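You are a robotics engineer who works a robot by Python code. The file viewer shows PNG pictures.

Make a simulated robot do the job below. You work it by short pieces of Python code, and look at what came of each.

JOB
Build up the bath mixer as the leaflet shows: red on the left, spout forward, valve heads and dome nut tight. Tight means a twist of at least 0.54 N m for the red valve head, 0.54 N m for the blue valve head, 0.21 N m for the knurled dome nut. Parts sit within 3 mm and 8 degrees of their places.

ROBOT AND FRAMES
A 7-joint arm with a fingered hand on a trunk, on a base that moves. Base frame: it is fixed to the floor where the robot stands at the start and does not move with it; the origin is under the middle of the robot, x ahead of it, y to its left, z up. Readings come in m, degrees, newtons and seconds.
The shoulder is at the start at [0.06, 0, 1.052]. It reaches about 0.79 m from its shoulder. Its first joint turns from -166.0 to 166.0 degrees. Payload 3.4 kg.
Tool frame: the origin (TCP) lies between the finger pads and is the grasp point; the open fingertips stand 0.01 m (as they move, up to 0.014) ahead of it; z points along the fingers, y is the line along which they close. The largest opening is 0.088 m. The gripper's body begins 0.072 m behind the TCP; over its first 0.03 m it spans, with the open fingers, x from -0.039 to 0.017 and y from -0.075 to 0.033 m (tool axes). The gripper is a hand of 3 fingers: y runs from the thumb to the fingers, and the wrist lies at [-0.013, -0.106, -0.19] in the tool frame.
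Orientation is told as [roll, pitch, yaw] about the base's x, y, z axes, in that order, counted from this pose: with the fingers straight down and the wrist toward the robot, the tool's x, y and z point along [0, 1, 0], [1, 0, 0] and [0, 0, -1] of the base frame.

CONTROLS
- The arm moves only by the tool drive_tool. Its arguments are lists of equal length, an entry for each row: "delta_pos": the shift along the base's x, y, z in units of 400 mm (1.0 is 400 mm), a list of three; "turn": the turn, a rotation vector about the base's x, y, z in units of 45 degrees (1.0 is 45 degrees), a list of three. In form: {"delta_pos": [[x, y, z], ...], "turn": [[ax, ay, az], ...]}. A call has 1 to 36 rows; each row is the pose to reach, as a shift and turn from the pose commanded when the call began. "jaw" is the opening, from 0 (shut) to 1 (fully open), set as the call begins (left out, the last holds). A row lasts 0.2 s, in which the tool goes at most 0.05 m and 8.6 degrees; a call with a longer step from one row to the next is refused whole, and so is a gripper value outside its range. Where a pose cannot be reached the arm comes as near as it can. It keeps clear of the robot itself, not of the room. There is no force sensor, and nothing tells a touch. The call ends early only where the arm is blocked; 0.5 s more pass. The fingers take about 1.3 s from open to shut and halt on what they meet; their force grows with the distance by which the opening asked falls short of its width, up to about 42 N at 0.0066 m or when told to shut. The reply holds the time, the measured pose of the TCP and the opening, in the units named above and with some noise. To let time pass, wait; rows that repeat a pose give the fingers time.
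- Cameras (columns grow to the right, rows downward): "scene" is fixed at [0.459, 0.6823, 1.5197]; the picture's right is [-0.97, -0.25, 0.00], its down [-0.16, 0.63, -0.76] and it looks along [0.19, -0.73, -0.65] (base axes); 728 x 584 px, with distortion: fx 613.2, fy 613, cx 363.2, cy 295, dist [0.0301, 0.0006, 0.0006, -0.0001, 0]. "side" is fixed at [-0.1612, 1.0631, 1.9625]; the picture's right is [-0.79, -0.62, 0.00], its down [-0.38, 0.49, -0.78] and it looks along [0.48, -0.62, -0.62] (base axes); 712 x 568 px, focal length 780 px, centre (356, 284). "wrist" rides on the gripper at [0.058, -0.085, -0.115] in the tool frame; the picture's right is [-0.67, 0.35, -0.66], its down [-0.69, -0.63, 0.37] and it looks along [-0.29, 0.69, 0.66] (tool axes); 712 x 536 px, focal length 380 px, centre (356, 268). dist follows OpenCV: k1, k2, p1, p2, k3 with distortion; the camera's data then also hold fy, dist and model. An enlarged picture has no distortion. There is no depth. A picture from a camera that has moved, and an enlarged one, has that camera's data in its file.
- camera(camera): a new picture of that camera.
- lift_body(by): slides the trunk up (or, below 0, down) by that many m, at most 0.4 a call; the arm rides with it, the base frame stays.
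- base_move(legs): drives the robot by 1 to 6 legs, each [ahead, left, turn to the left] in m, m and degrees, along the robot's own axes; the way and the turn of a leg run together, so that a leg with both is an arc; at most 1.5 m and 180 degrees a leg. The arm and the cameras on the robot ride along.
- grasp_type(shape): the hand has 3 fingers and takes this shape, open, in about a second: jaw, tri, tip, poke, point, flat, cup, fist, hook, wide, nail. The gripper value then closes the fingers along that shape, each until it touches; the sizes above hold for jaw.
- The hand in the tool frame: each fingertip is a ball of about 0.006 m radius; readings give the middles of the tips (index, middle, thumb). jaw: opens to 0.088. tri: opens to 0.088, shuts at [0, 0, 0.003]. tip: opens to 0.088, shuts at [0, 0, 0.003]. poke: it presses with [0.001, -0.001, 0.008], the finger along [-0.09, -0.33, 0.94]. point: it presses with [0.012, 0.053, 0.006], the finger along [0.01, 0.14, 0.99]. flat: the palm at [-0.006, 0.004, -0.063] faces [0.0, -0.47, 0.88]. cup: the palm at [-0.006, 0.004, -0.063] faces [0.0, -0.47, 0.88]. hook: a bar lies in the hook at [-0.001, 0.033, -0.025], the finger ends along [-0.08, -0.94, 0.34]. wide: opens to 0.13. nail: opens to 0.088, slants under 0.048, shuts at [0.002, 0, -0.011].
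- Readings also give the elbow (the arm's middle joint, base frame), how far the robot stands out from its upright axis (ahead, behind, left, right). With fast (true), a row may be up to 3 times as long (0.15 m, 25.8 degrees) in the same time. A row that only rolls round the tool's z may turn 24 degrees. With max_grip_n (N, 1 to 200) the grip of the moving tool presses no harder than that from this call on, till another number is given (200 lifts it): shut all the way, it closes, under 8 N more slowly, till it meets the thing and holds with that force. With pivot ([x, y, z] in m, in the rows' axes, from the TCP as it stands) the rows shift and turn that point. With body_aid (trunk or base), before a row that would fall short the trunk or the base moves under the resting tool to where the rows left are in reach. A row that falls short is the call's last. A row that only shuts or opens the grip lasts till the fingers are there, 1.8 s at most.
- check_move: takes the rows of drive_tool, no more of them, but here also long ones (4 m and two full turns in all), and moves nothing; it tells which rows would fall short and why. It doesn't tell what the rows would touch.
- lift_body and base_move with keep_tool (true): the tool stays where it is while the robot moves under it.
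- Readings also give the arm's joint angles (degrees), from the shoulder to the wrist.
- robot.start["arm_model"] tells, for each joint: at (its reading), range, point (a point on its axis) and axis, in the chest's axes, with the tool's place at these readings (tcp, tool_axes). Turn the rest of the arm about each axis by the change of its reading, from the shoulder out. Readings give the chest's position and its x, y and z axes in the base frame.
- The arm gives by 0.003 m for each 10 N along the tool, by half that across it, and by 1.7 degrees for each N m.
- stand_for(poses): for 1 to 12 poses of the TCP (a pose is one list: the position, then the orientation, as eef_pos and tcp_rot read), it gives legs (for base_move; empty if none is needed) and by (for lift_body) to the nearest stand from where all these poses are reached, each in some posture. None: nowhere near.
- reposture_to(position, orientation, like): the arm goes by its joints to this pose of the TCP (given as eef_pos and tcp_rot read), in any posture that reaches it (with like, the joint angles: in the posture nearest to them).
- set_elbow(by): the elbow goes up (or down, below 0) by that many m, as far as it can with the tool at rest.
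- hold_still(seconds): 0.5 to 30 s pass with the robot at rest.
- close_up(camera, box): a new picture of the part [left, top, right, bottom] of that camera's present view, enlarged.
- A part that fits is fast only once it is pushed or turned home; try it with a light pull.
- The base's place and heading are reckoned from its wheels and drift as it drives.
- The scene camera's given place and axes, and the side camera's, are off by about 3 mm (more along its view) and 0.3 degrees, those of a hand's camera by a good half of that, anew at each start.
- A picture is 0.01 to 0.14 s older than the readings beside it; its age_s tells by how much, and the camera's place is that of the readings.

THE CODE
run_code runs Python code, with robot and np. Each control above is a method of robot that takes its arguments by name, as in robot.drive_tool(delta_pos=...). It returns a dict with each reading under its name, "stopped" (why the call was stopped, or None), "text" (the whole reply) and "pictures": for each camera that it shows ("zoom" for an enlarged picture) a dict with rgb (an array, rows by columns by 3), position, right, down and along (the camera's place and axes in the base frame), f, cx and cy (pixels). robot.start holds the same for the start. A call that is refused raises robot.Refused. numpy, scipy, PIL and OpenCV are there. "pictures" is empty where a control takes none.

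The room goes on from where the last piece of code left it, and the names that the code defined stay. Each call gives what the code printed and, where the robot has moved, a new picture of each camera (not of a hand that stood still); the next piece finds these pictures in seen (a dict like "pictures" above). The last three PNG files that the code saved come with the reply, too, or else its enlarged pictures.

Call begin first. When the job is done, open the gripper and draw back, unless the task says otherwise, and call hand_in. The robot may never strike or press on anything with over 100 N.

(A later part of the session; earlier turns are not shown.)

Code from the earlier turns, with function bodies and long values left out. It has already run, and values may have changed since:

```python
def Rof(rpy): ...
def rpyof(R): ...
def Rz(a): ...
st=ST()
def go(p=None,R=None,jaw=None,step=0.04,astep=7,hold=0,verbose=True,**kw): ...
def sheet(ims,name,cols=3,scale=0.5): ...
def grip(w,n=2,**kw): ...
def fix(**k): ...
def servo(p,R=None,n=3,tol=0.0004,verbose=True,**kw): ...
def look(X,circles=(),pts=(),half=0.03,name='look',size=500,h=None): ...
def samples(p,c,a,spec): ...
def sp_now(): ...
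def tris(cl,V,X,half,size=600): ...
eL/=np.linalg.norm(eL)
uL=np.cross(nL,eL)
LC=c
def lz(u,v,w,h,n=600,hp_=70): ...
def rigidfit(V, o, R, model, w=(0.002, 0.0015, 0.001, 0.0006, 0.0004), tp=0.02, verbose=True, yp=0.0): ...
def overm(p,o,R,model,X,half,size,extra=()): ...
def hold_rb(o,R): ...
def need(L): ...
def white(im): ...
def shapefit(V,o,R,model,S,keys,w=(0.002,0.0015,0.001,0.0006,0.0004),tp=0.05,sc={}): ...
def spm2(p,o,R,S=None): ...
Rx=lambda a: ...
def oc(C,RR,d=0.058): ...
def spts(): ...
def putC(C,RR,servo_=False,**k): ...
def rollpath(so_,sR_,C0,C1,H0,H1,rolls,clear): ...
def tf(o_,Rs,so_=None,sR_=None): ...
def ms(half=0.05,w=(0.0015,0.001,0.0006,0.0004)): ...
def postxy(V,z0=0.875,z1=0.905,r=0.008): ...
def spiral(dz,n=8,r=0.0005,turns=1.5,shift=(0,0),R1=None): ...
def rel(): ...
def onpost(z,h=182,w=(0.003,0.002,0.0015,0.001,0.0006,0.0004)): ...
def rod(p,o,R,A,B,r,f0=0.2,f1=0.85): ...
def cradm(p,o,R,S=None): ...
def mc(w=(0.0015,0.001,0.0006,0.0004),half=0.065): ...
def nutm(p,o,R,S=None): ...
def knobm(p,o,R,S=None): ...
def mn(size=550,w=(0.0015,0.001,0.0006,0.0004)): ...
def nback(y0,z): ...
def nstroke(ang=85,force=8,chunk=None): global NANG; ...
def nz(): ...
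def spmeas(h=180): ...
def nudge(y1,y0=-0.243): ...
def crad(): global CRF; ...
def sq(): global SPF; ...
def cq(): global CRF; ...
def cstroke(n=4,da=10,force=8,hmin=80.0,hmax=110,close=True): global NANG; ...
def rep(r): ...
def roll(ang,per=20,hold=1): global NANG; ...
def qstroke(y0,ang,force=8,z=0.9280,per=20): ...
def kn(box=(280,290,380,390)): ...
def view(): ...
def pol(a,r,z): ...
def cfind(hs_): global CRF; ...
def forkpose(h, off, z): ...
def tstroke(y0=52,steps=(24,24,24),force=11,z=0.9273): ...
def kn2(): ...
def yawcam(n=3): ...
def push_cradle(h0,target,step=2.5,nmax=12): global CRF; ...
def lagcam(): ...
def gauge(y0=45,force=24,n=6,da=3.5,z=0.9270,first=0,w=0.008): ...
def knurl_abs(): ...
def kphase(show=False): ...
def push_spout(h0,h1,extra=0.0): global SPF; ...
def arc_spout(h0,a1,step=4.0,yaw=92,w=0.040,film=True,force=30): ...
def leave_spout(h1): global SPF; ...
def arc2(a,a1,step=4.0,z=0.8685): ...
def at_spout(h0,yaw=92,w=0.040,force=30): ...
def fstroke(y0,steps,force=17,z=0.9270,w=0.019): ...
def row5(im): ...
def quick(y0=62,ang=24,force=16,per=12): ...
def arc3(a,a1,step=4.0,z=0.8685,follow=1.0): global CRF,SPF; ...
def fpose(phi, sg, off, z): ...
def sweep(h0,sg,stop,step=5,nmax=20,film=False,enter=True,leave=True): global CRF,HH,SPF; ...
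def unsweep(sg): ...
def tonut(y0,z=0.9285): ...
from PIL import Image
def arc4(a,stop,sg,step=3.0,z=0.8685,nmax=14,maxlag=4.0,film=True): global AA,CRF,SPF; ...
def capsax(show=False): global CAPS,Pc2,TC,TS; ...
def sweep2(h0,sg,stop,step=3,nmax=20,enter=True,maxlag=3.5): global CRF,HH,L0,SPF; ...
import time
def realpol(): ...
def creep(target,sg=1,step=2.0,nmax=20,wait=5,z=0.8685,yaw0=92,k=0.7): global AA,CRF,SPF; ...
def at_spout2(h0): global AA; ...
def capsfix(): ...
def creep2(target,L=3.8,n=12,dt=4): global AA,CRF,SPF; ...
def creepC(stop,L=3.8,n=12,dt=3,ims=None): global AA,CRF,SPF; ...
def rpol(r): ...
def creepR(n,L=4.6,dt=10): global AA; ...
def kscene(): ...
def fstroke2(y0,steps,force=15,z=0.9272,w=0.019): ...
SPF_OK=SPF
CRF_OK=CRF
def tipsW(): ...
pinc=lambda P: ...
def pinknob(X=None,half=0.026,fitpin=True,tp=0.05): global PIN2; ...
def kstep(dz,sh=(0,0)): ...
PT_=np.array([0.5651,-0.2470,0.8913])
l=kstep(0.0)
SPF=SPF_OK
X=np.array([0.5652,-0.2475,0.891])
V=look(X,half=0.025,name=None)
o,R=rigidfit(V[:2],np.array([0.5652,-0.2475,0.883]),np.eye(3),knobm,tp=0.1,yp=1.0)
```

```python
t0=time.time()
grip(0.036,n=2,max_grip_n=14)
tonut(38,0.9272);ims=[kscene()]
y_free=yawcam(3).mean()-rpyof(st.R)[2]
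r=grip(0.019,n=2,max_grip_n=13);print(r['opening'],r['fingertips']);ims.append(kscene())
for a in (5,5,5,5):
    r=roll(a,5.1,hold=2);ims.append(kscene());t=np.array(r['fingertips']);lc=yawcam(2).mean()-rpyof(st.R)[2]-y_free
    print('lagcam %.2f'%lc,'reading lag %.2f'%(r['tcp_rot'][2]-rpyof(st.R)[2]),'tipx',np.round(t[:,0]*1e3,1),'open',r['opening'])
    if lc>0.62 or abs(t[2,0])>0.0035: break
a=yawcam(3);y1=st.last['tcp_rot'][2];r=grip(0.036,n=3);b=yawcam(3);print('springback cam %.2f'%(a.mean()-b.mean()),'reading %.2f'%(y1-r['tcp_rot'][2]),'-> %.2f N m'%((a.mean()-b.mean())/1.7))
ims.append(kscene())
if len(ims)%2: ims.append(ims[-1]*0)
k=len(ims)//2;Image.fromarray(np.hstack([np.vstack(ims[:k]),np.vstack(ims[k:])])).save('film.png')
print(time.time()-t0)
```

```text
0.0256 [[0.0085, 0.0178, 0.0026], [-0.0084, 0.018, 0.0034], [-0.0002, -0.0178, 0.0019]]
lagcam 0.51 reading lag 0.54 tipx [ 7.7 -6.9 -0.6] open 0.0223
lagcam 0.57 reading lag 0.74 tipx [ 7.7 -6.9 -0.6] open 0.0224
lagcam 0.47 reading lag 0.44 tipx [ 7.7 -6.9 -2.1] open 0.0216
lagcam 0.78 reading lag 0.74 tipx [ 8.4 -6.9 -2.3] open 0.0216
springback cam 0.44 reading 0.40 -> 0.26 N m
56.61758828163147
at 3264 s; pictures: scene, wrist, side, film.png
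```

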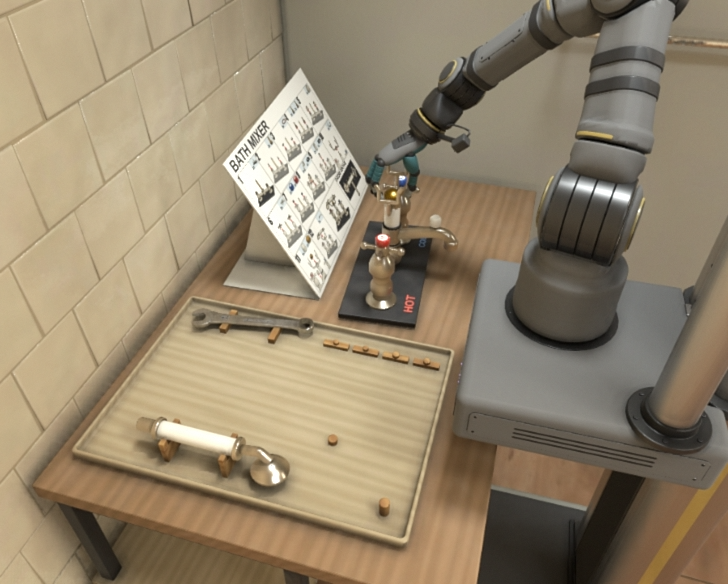

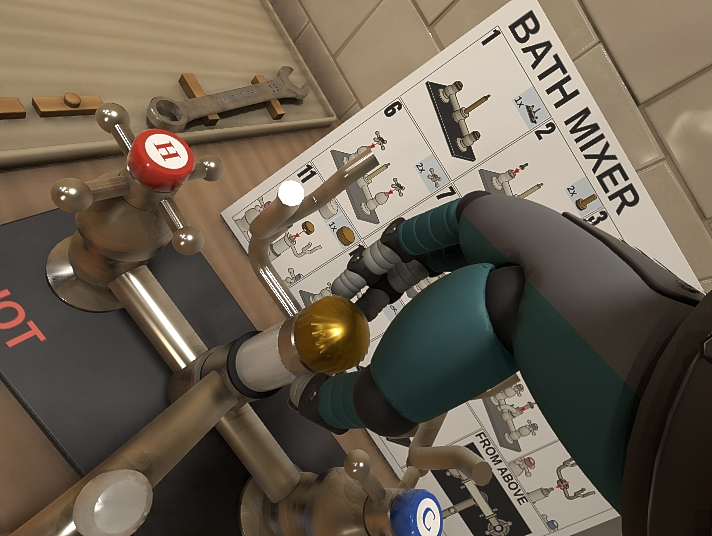

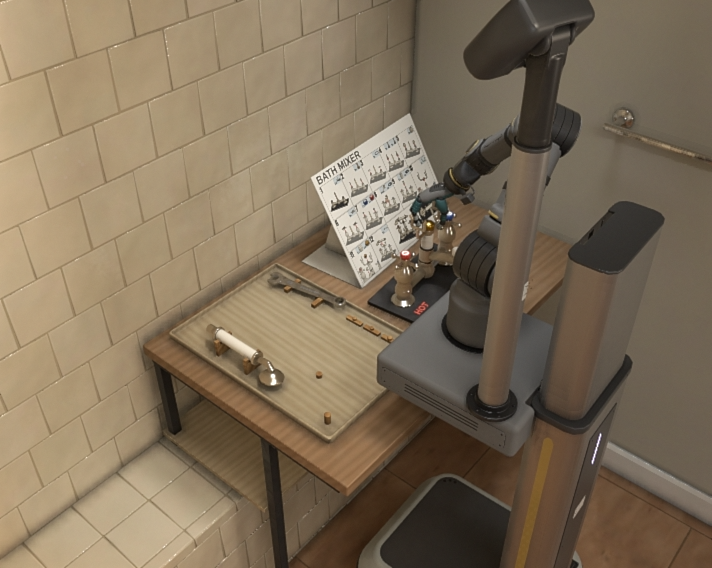

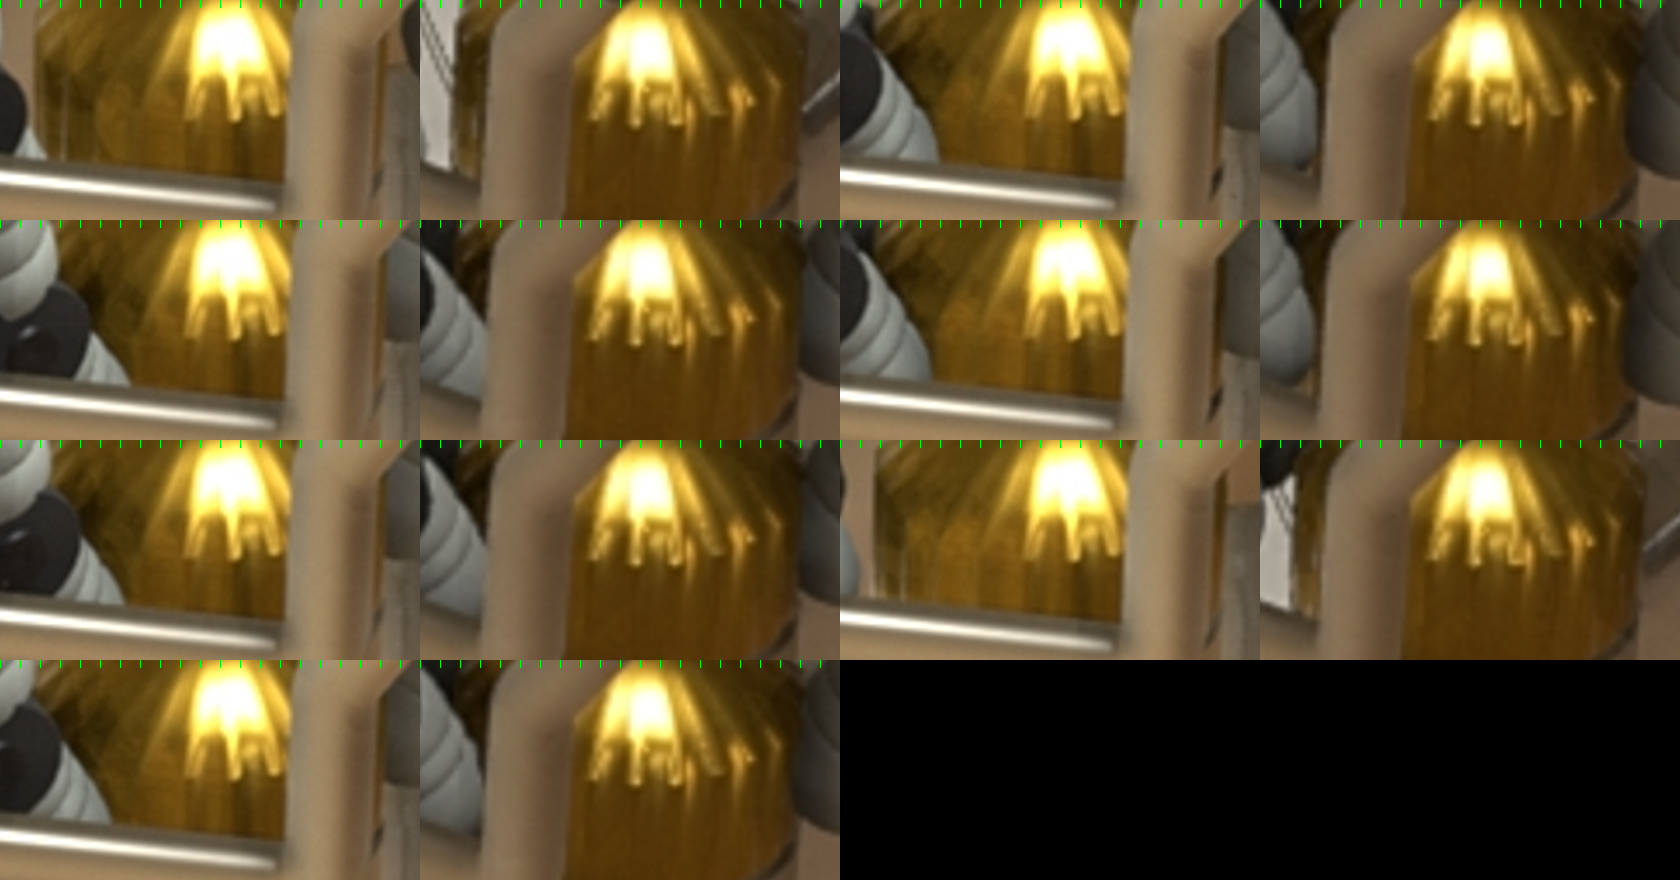

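```python
fix(verbose=False);go(st.p+[0,0,0.085],verbose=False)
print(LC,eL,uL)
servo([0.70,-0.33,1.06],[0,0,-10],n=1)
r=robot.camera(camera='wrist')
ims=[]
for (u,v) in ((270,590),(450,590),(630,590)):
    try: ims.append(lz(u,v,190,190,n=600))
    except Exception as e: print(e)
sheet(ims,'leaf',3,1)
```

```text
[ 0.8271 -0.2699  0.8876] [ 0.0273 -0.9996  0.    ] [0.4981 0.0136 0.867 ]
servo 0 [ 699.2 -328.4 1060.6] [ -0.16  -0.02 -10.19] open 0.0364 q [89.6, 22.0, 43.2, 97.1, 14.5, 38.8, -51.5]
at 3267 s; pictures: scene, wrist, side, leaf.png
```

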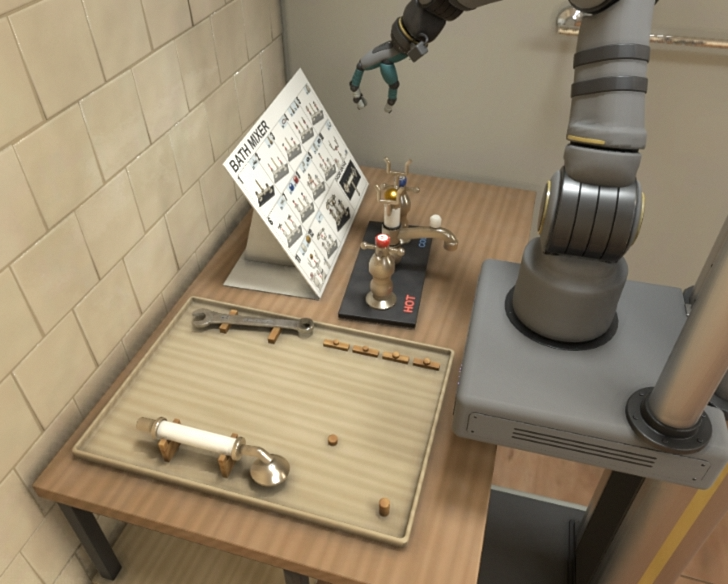

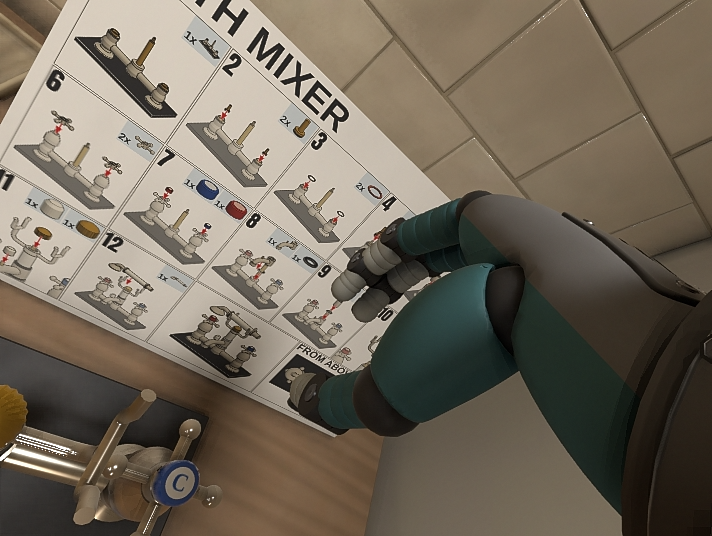

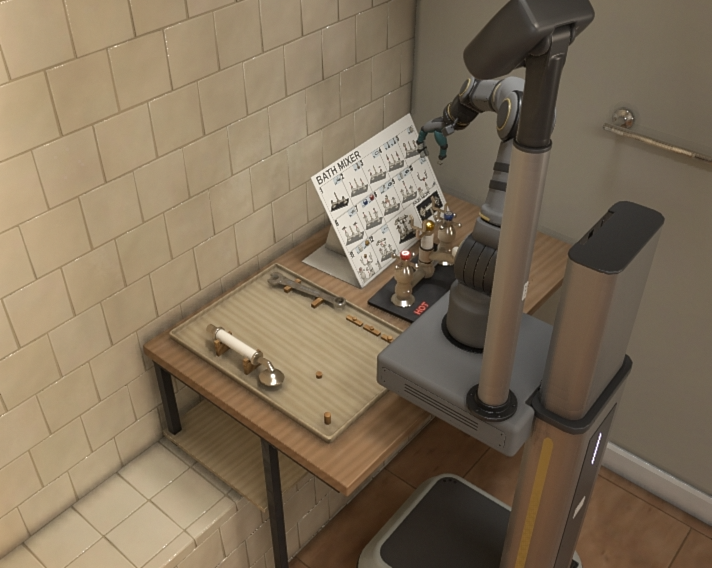

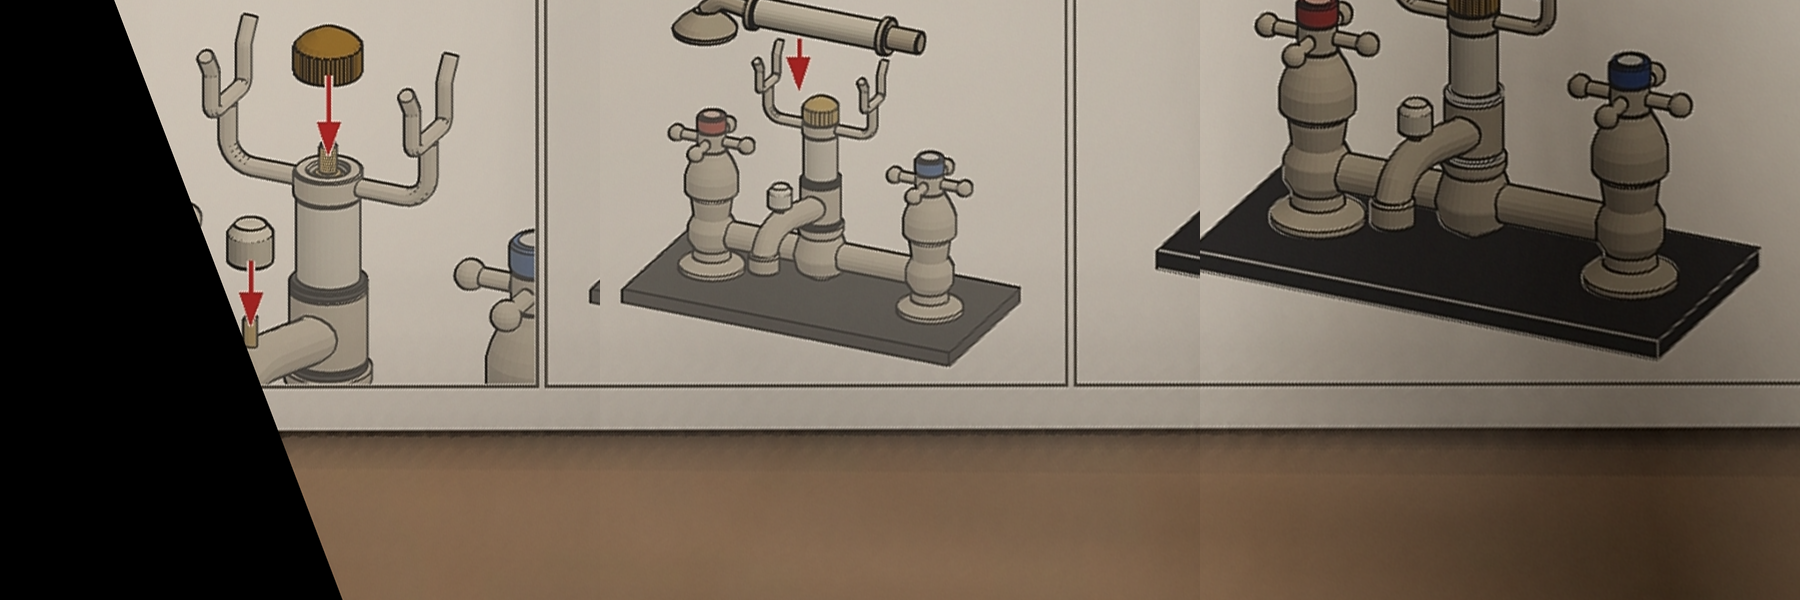

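```python
servo([0.69,-0.43,1.05],[0,0,-10],n=1)
ims=[lz(u,525,175,175,n=700,hp_=60) for u in (405,575,735)]
sheet(ims,'leaf',3,1)
```

```text
servo 0 [ 691.2 -430.5 1049.3] [-0.08  0.1  -9.68] open 0.0364 q [83.8, 41.2, 35.7, 70.1, 6.9, 49.8, -54.3]
at 3268 s; pictures: scene, wrist, side
```

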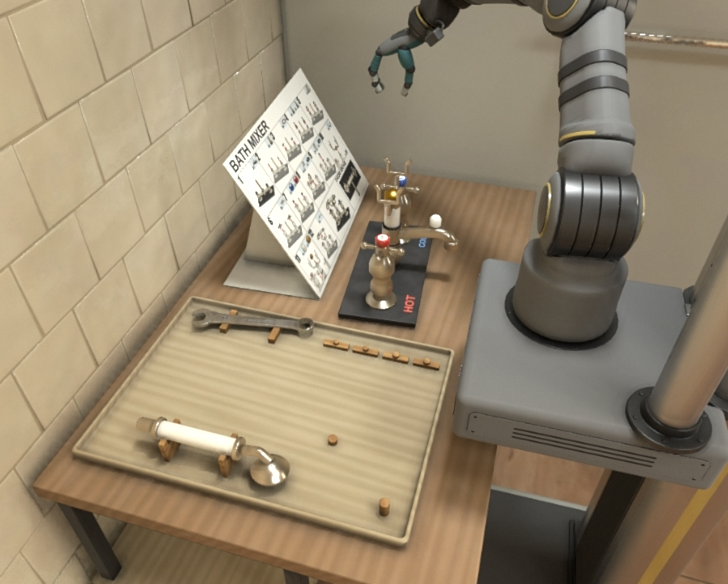

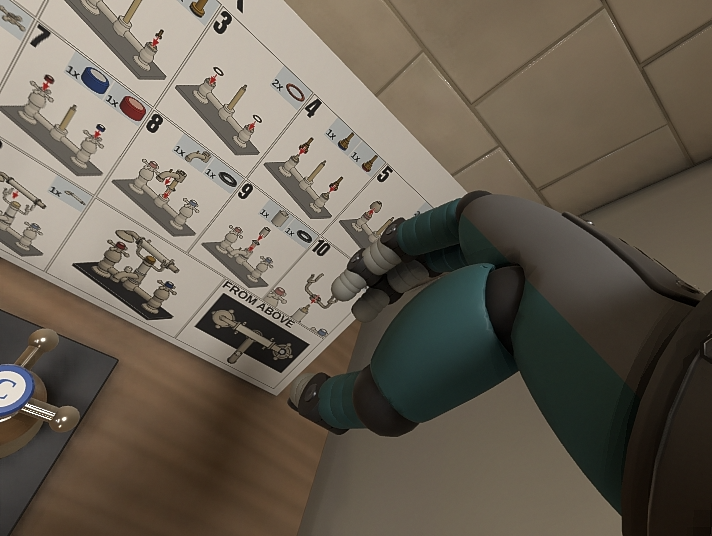

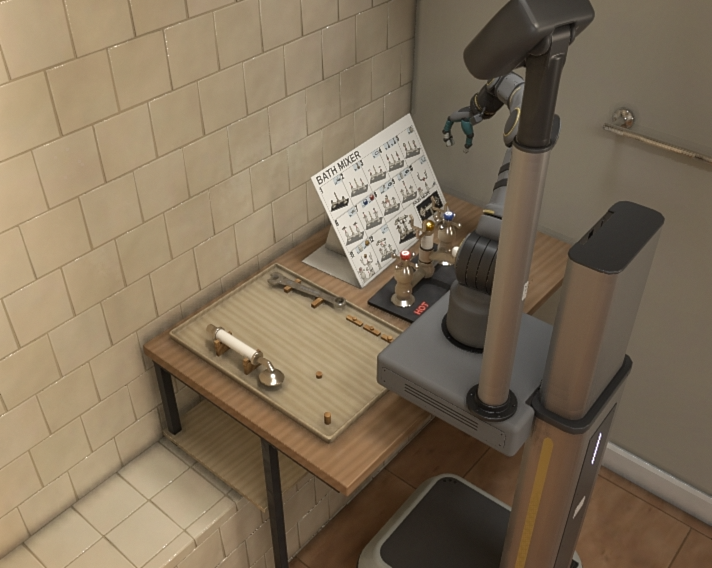

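```python
ims=[lz(u,525,175,175,n=880,hp_=65) for u in (565,725)]
sheet(ims,'leaf',2,1)
```

```text
at 3268 s; pictures: leaf.png
```

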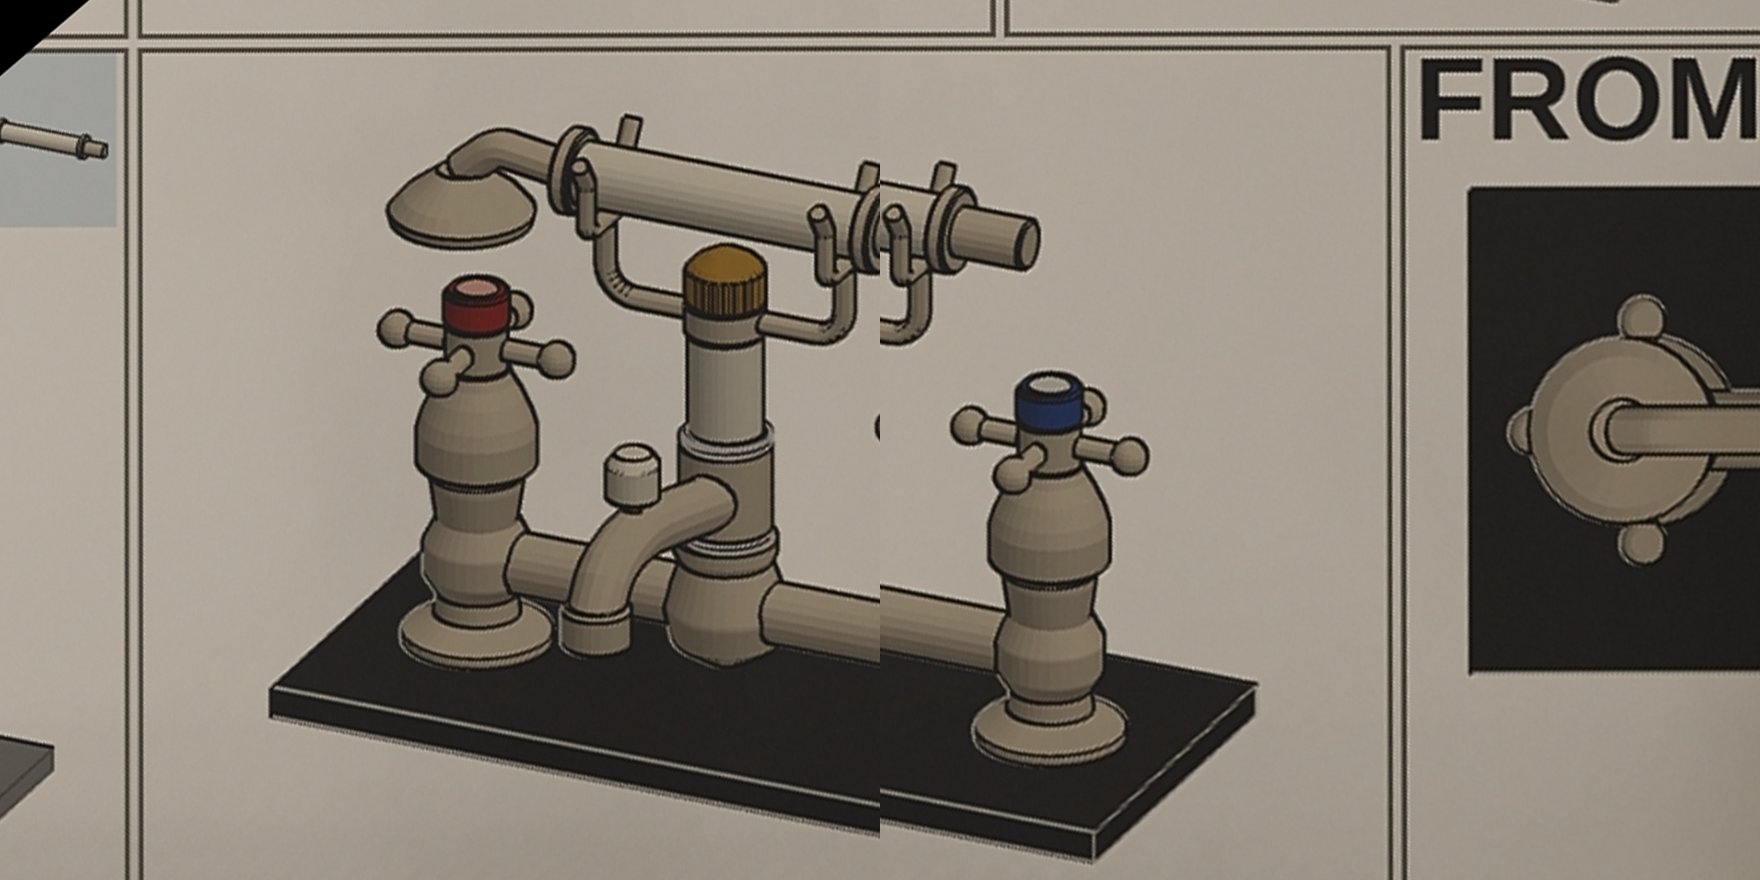

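```python
im=lz(815,525,185,140,n=1400,hp_=70);Image.fromarray(im).save('leaf.png')
```

```text
at 3268 s; pictures: leaf.png
```

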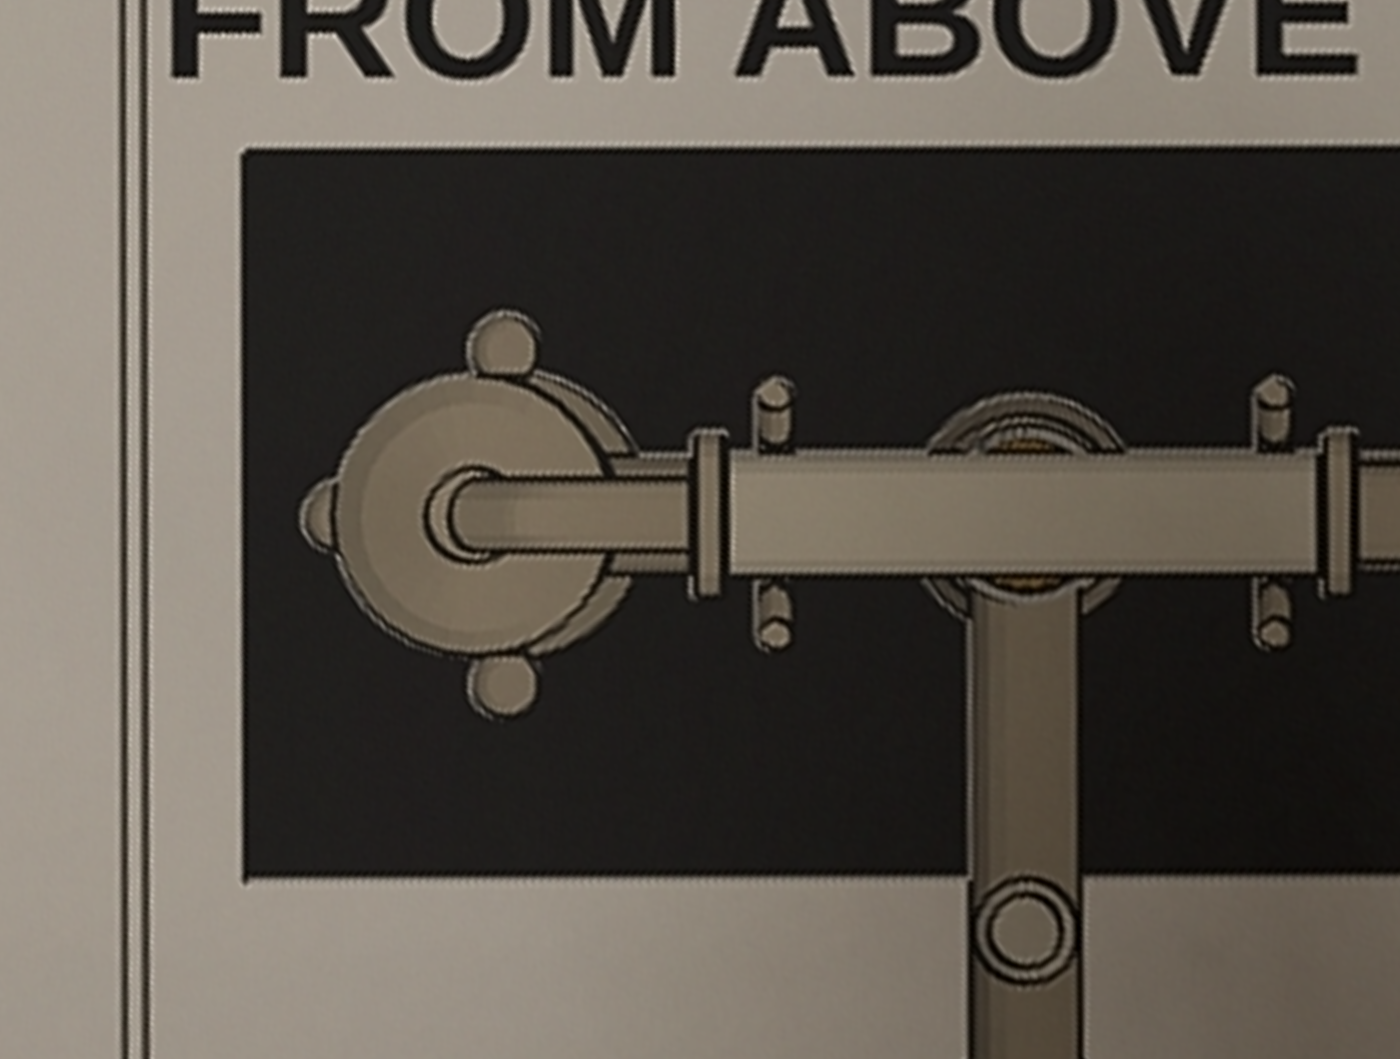

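```python
Wp=[([0.69,-0.25,1.07],[0,0,0]),([0.70,-0.08,1.05],[0,0,10]),([0.78,0.10,0.98],[0,0,50]),([0.80,0.19,0.93],[0,0,80])]
need(Wp)
for p_,R_ in Wp: go(p_,R_,verbose=False)
servo([0.815,0.20,0.90],[0,0,88],n=1)
HC0=np.array([0.81,0.24,0.811])
V=look(HC0+[-0.02,0,0],half=0.125,name='look',size=600)
```

```text
servo 0 [816.1 199.5 901.9] [ 0.31 -0.14 87.9 ] open 0.0367 q [21.8, 59.0, 48.9, 81.8, -4.9, 44.5, -78.1]
at 3276 s; pictures: scene, wrist, side, look.png
```

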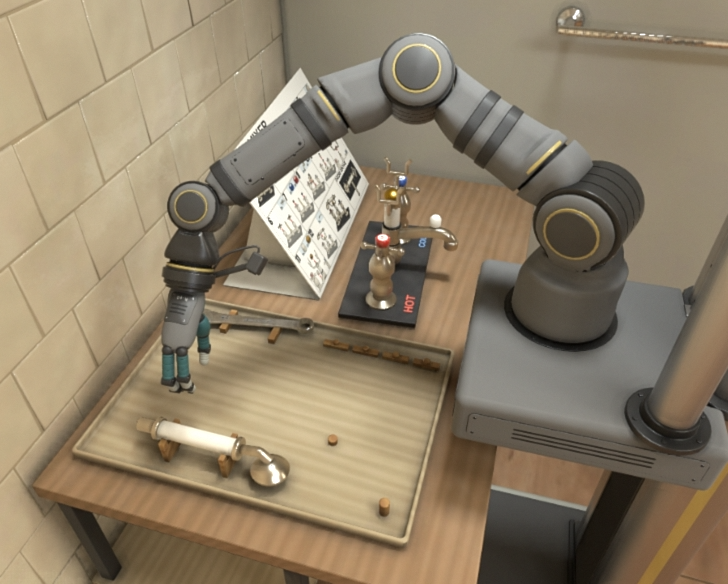

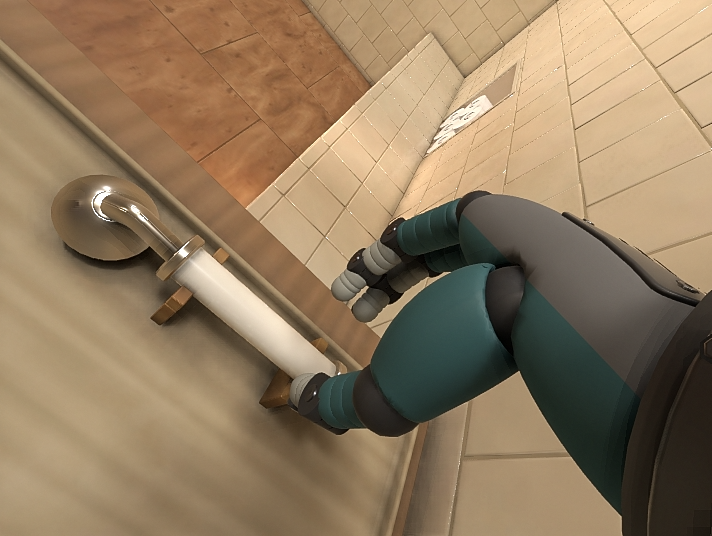

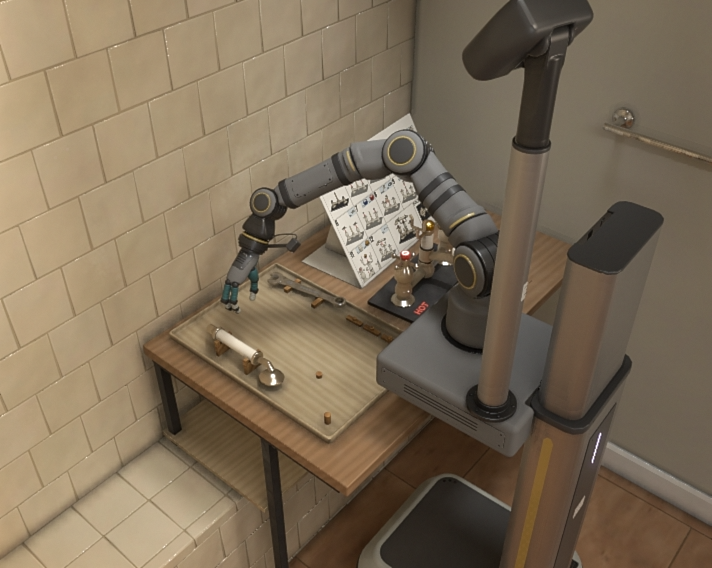

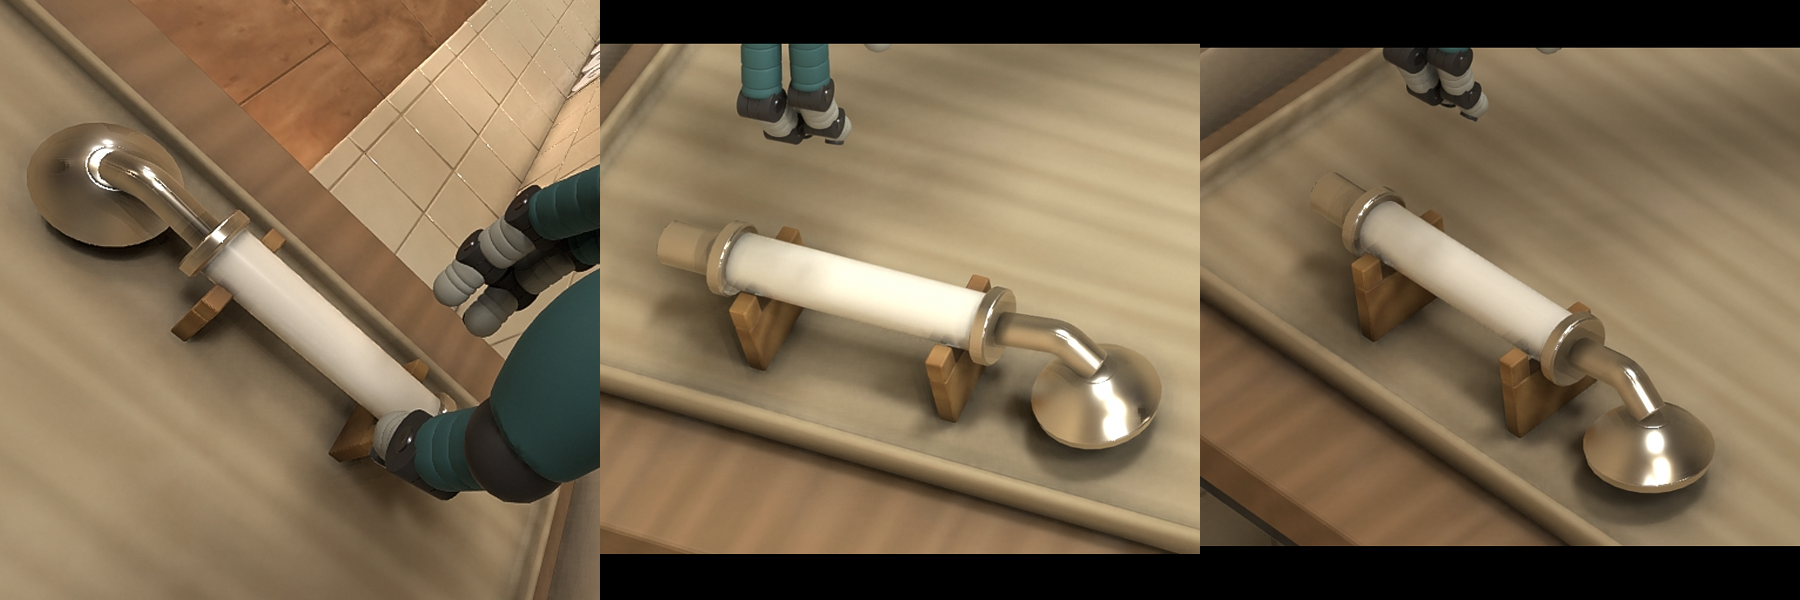

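```python
HD=dict(rh=11.5,L=57.0,rc=16.0,cw=6.0,hx=106.0,hz=-28.0,rr=27.0,rt=9.0)
def hsm(p,o,R,S=None):
    S=S or HD;e=R[:,0];a=R[:,2];m=1e-3;out=[]
    for h0,h1 in ((-0.050,-0.018),(-0.015,0.015),(0.018,0.050)): out.append(samples(p,o,e,('cyl',h0,h1,S['rh']*m,white)))
    for sg in (-1,1):
        h=sorted([sg*S['L']*m,sg*(S['L']+S['cw'])*m]);front=(p['position']-o-e*h[0])@e>0
        hf,hb=(h[1],h[0]) if front else (h[0],h[1])
        P,O,T_,k,sc=samples(p,o,e,('rim',hb,S['rc']*m,'near',None));d=np.sign(hb-hf)*e*m;out.append((P,O+d,T_,k,sc))
        P,O,T_,k,sc=samples(p,o,e,('rim',hf,S['rc']*m,'far',None));n=np.cross(e,p['position']-o);n/=np.linalg.norm(n);k=k&(abs((P-o)@n)>S['rh']*m);out.append((P,O-d,T_,k,sc))
    out.append(samples(p,o,e,('cyl',-0.084,-0.072,S['rt']*m,None)))
    c_=o+S['hx']*m*e+S['hz']*m*a
    out.append(samples(p,c_,a,('rim',0,S['rr']*m,'near',None)))
    P,O,T_,k,sc=samples(p,c_,a,('rim',0.002,S['rr']*m,'far',None));k=k&((P-c_)@e>0.004);out.append((P,O,T_,k,sc))
    return out
X=HC0+[-0.02,0,0]
t=tris({'c':[None,(260,290),(270,278)],'n':[(105,168),(500,375),(450,420)]},V,X,0.125)
o0=t['c'].copy();d=t['n']-o0;hd=np.degrees(np.arctan2(d[1],d[0]));print(hd,d)
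o,R=rigidfit(V,o0,Rz(hd),hsm,w=(0.005,0.004,0.003,0.002),tp=0.1)
o,R,HD=shapefit(V,o,R,hsm,HD,['rh','L','rc','cw','hx','hz','rr','rt'],w=(0.003,0.002,0.0015,0.001,0.0006),tp=0.02)
HSF=(o,R)
sheet([overm(p,o,R,hsm,X,0.125,600) for p in V],'look',3,1)
```

```text
c [807.  240.7 813.7] [0.0006, 0.0006] 
n [702.7 242.  794.2] [0.0014, 0.0011, 0.0018] [699.4 247.2 801.6]
179.29055002229853 [-0.1043  0.0013 -0.0195]
rigid [810.2  237.02 806.4 ] ypr [178.4   -0.24  -9.16] n 549 med 0.395
[810.43 236.92 806.11] [178.07   0.02  -8.71] {'rh': np.float64(11.825), 'L': np.float64(57.906), 'rc': np.float64(15.769), 'cw': np.float64(5.295), 'hx': np.float64(106.282), 'hz': np.float64(-26.907), 'rr': np.float64(26.748), 'rt': np.float64(9.577)} 0.10190989305249935
at 3276 s; pictures: look.png
```

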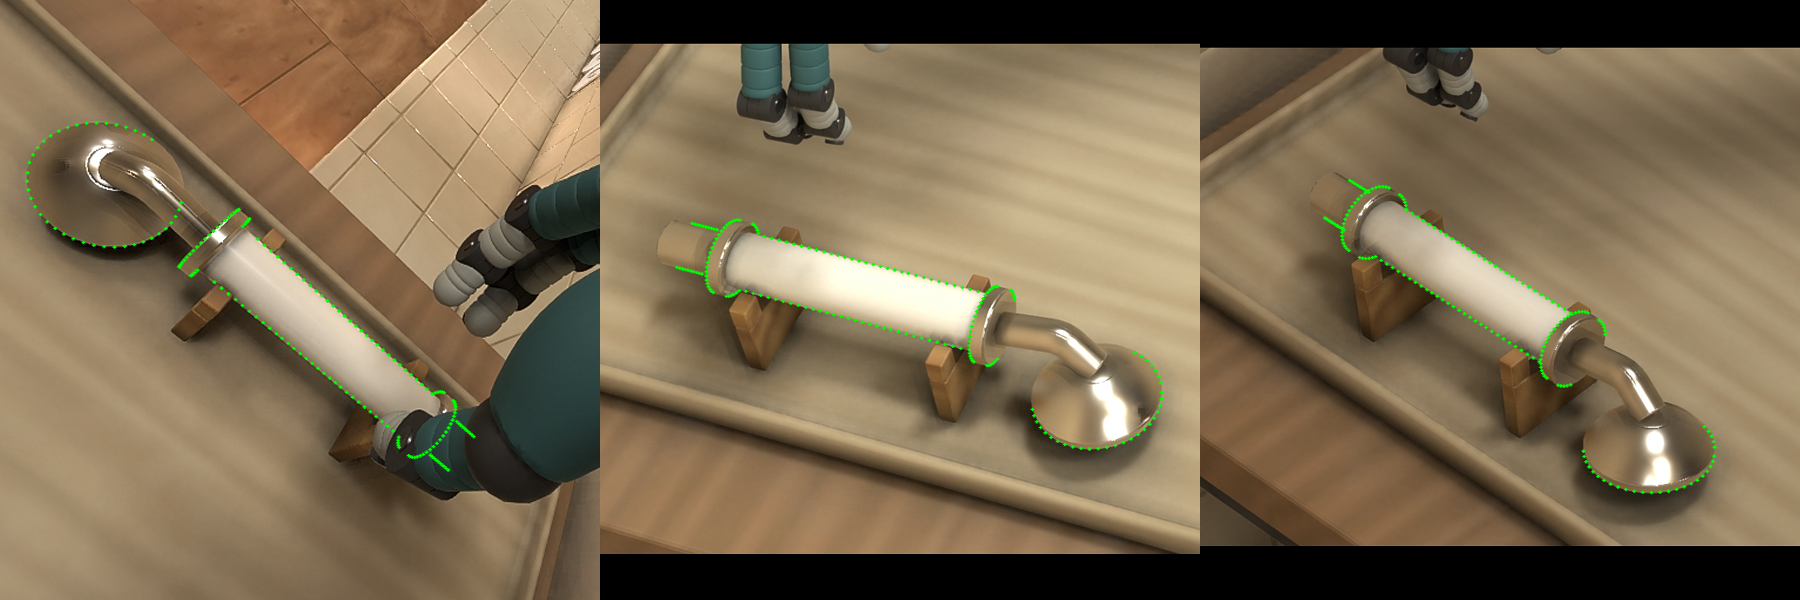

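```python
o,R=HSF
X=o+R@[0.085,0,-0.012];V2=look(X,half=0.05,name=None)
for use in ((0,1,2),(1,2),(0,1)):
    rigidfit([V[i] for i in use]+[V2[i] for i in use],o,R,hsm,w=(0.0015,0.001,0.0006,0.0004),tp=0.005)
def neck(o,R): return [np.array([o+R@[0.1063+0.0085*np.cos(t),0.0085*np.sin(t),z] for t in np.linspace(0,6.28,24)]) for z in (-0.0125,)]
sheet([overm(p,o,R,hsm,X,0.05,600,neck(o,R)+neck(o,Rz(178.07))) for p in V2],'look',3,1)
```

```text
rigid [810.42 236.9  806.11] ypr [178.05  -0.    -8.57] n 898 med 0.108
rigid [810.28 237.05 806.3 ] ypr [178.05   0.03  -7.81] n 629 med 0.083
rigid [810.45 236.92 806.01] ypr [178.06  -0.04  -8.75] n 548 med 0.113
at 3276 s; pictures: look.png
```

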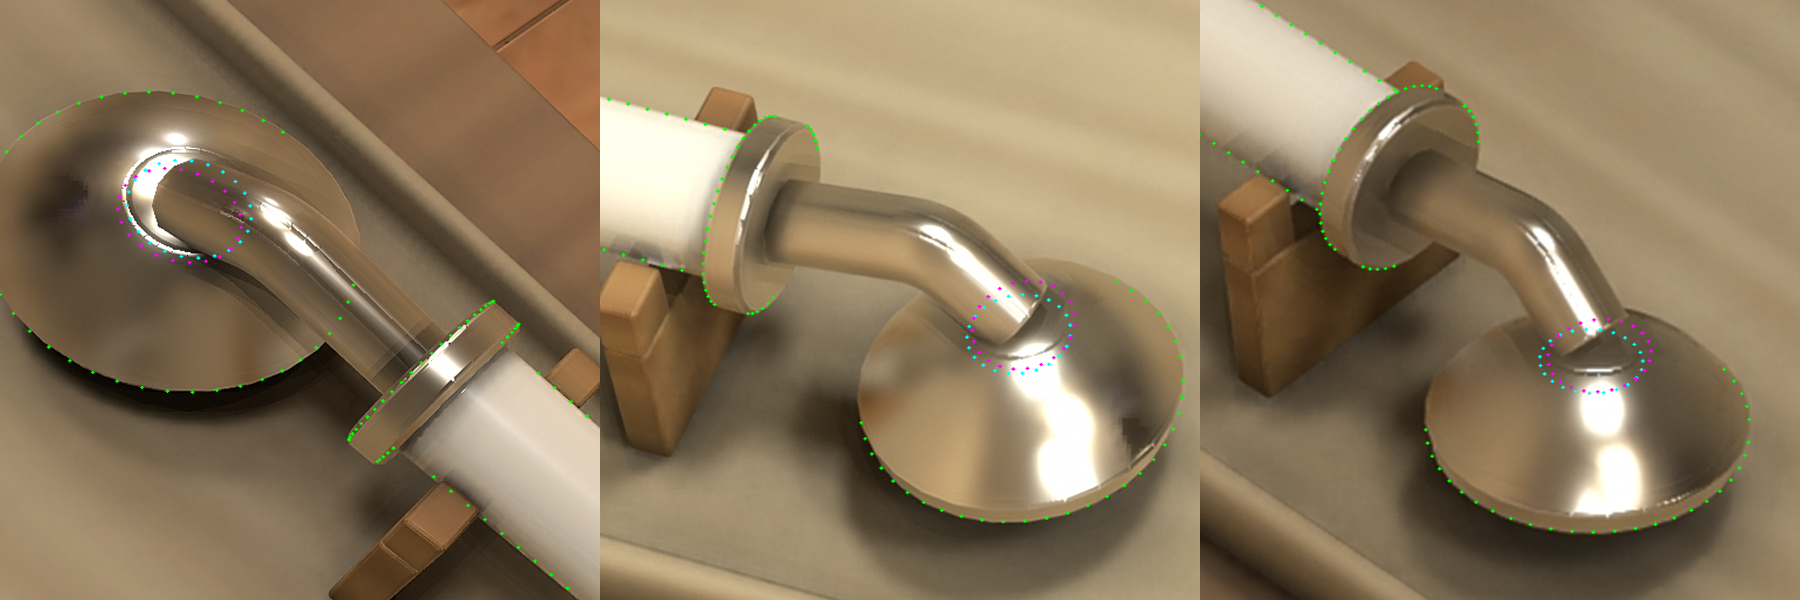

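```python
t0=time.time()
o,R=HSF;e=R[:,0].copy();GX=0.025
yaw=178.06-90;R_=Rof([0,0,yaw]);G=o+GX*e+[0,0,0.002]
need([(G+[0,0,0.05],R_),(G,R_)])
grip(0.040,n=2,max_grip_n=4)
go(G+[0,0,0.06],R_,verbose=False);servo(G+[0,0,0.03],R_,n=1,step=0.015)
go(G+[0,0,0.008],R_,step=0.008,verbose=False);servo(G,R_,n=3,step=0.004)
X=o+0.03*e;V=look(X,half=0.10,name=None)
o,R=rigidfit(V,o,R,hsm,w=(0.0015,0.001,0.0006,0.0004),tp=0.005);HSF=(o,R);hold_rb(o,R)
Rl=Rz(178.06);print('tips in handset frame',np.round((tipsW()-o)@Rl*1e3,1))
sheet([overm(p,o,R,hsm,X,0.06,600,[tipsW()]) for p in V],'look',3,1);print(time.time()-t0)
```

```text
servo 0 [785.9 237.2 836.9] [-0.23  0.18 87.83] open 0.0398 q [16.8, 64.1, 45.8, 87.3, -6.9, 32.0, -77.2]
servo 2 [784.6 239.7 808. ] [ 0.13 -0.06 88.34] open 0.0398 q [15.9, 68.7, 44.7, 85.1, -7.8, 30.7, -79.2]
rigid [809.79 237.55 807.06] ypr [178.11  -0.01  -9.17] n 481 med 0.127
tips in handset frame [[ 32.5 -27.2  -1.9]
 [ 18.3 -26.9  -3. ]
 [ 25.3  24.4  -0.9]]
22.66842484474182
at 3282 s; pictures: scene, wrist, side, look.png
```

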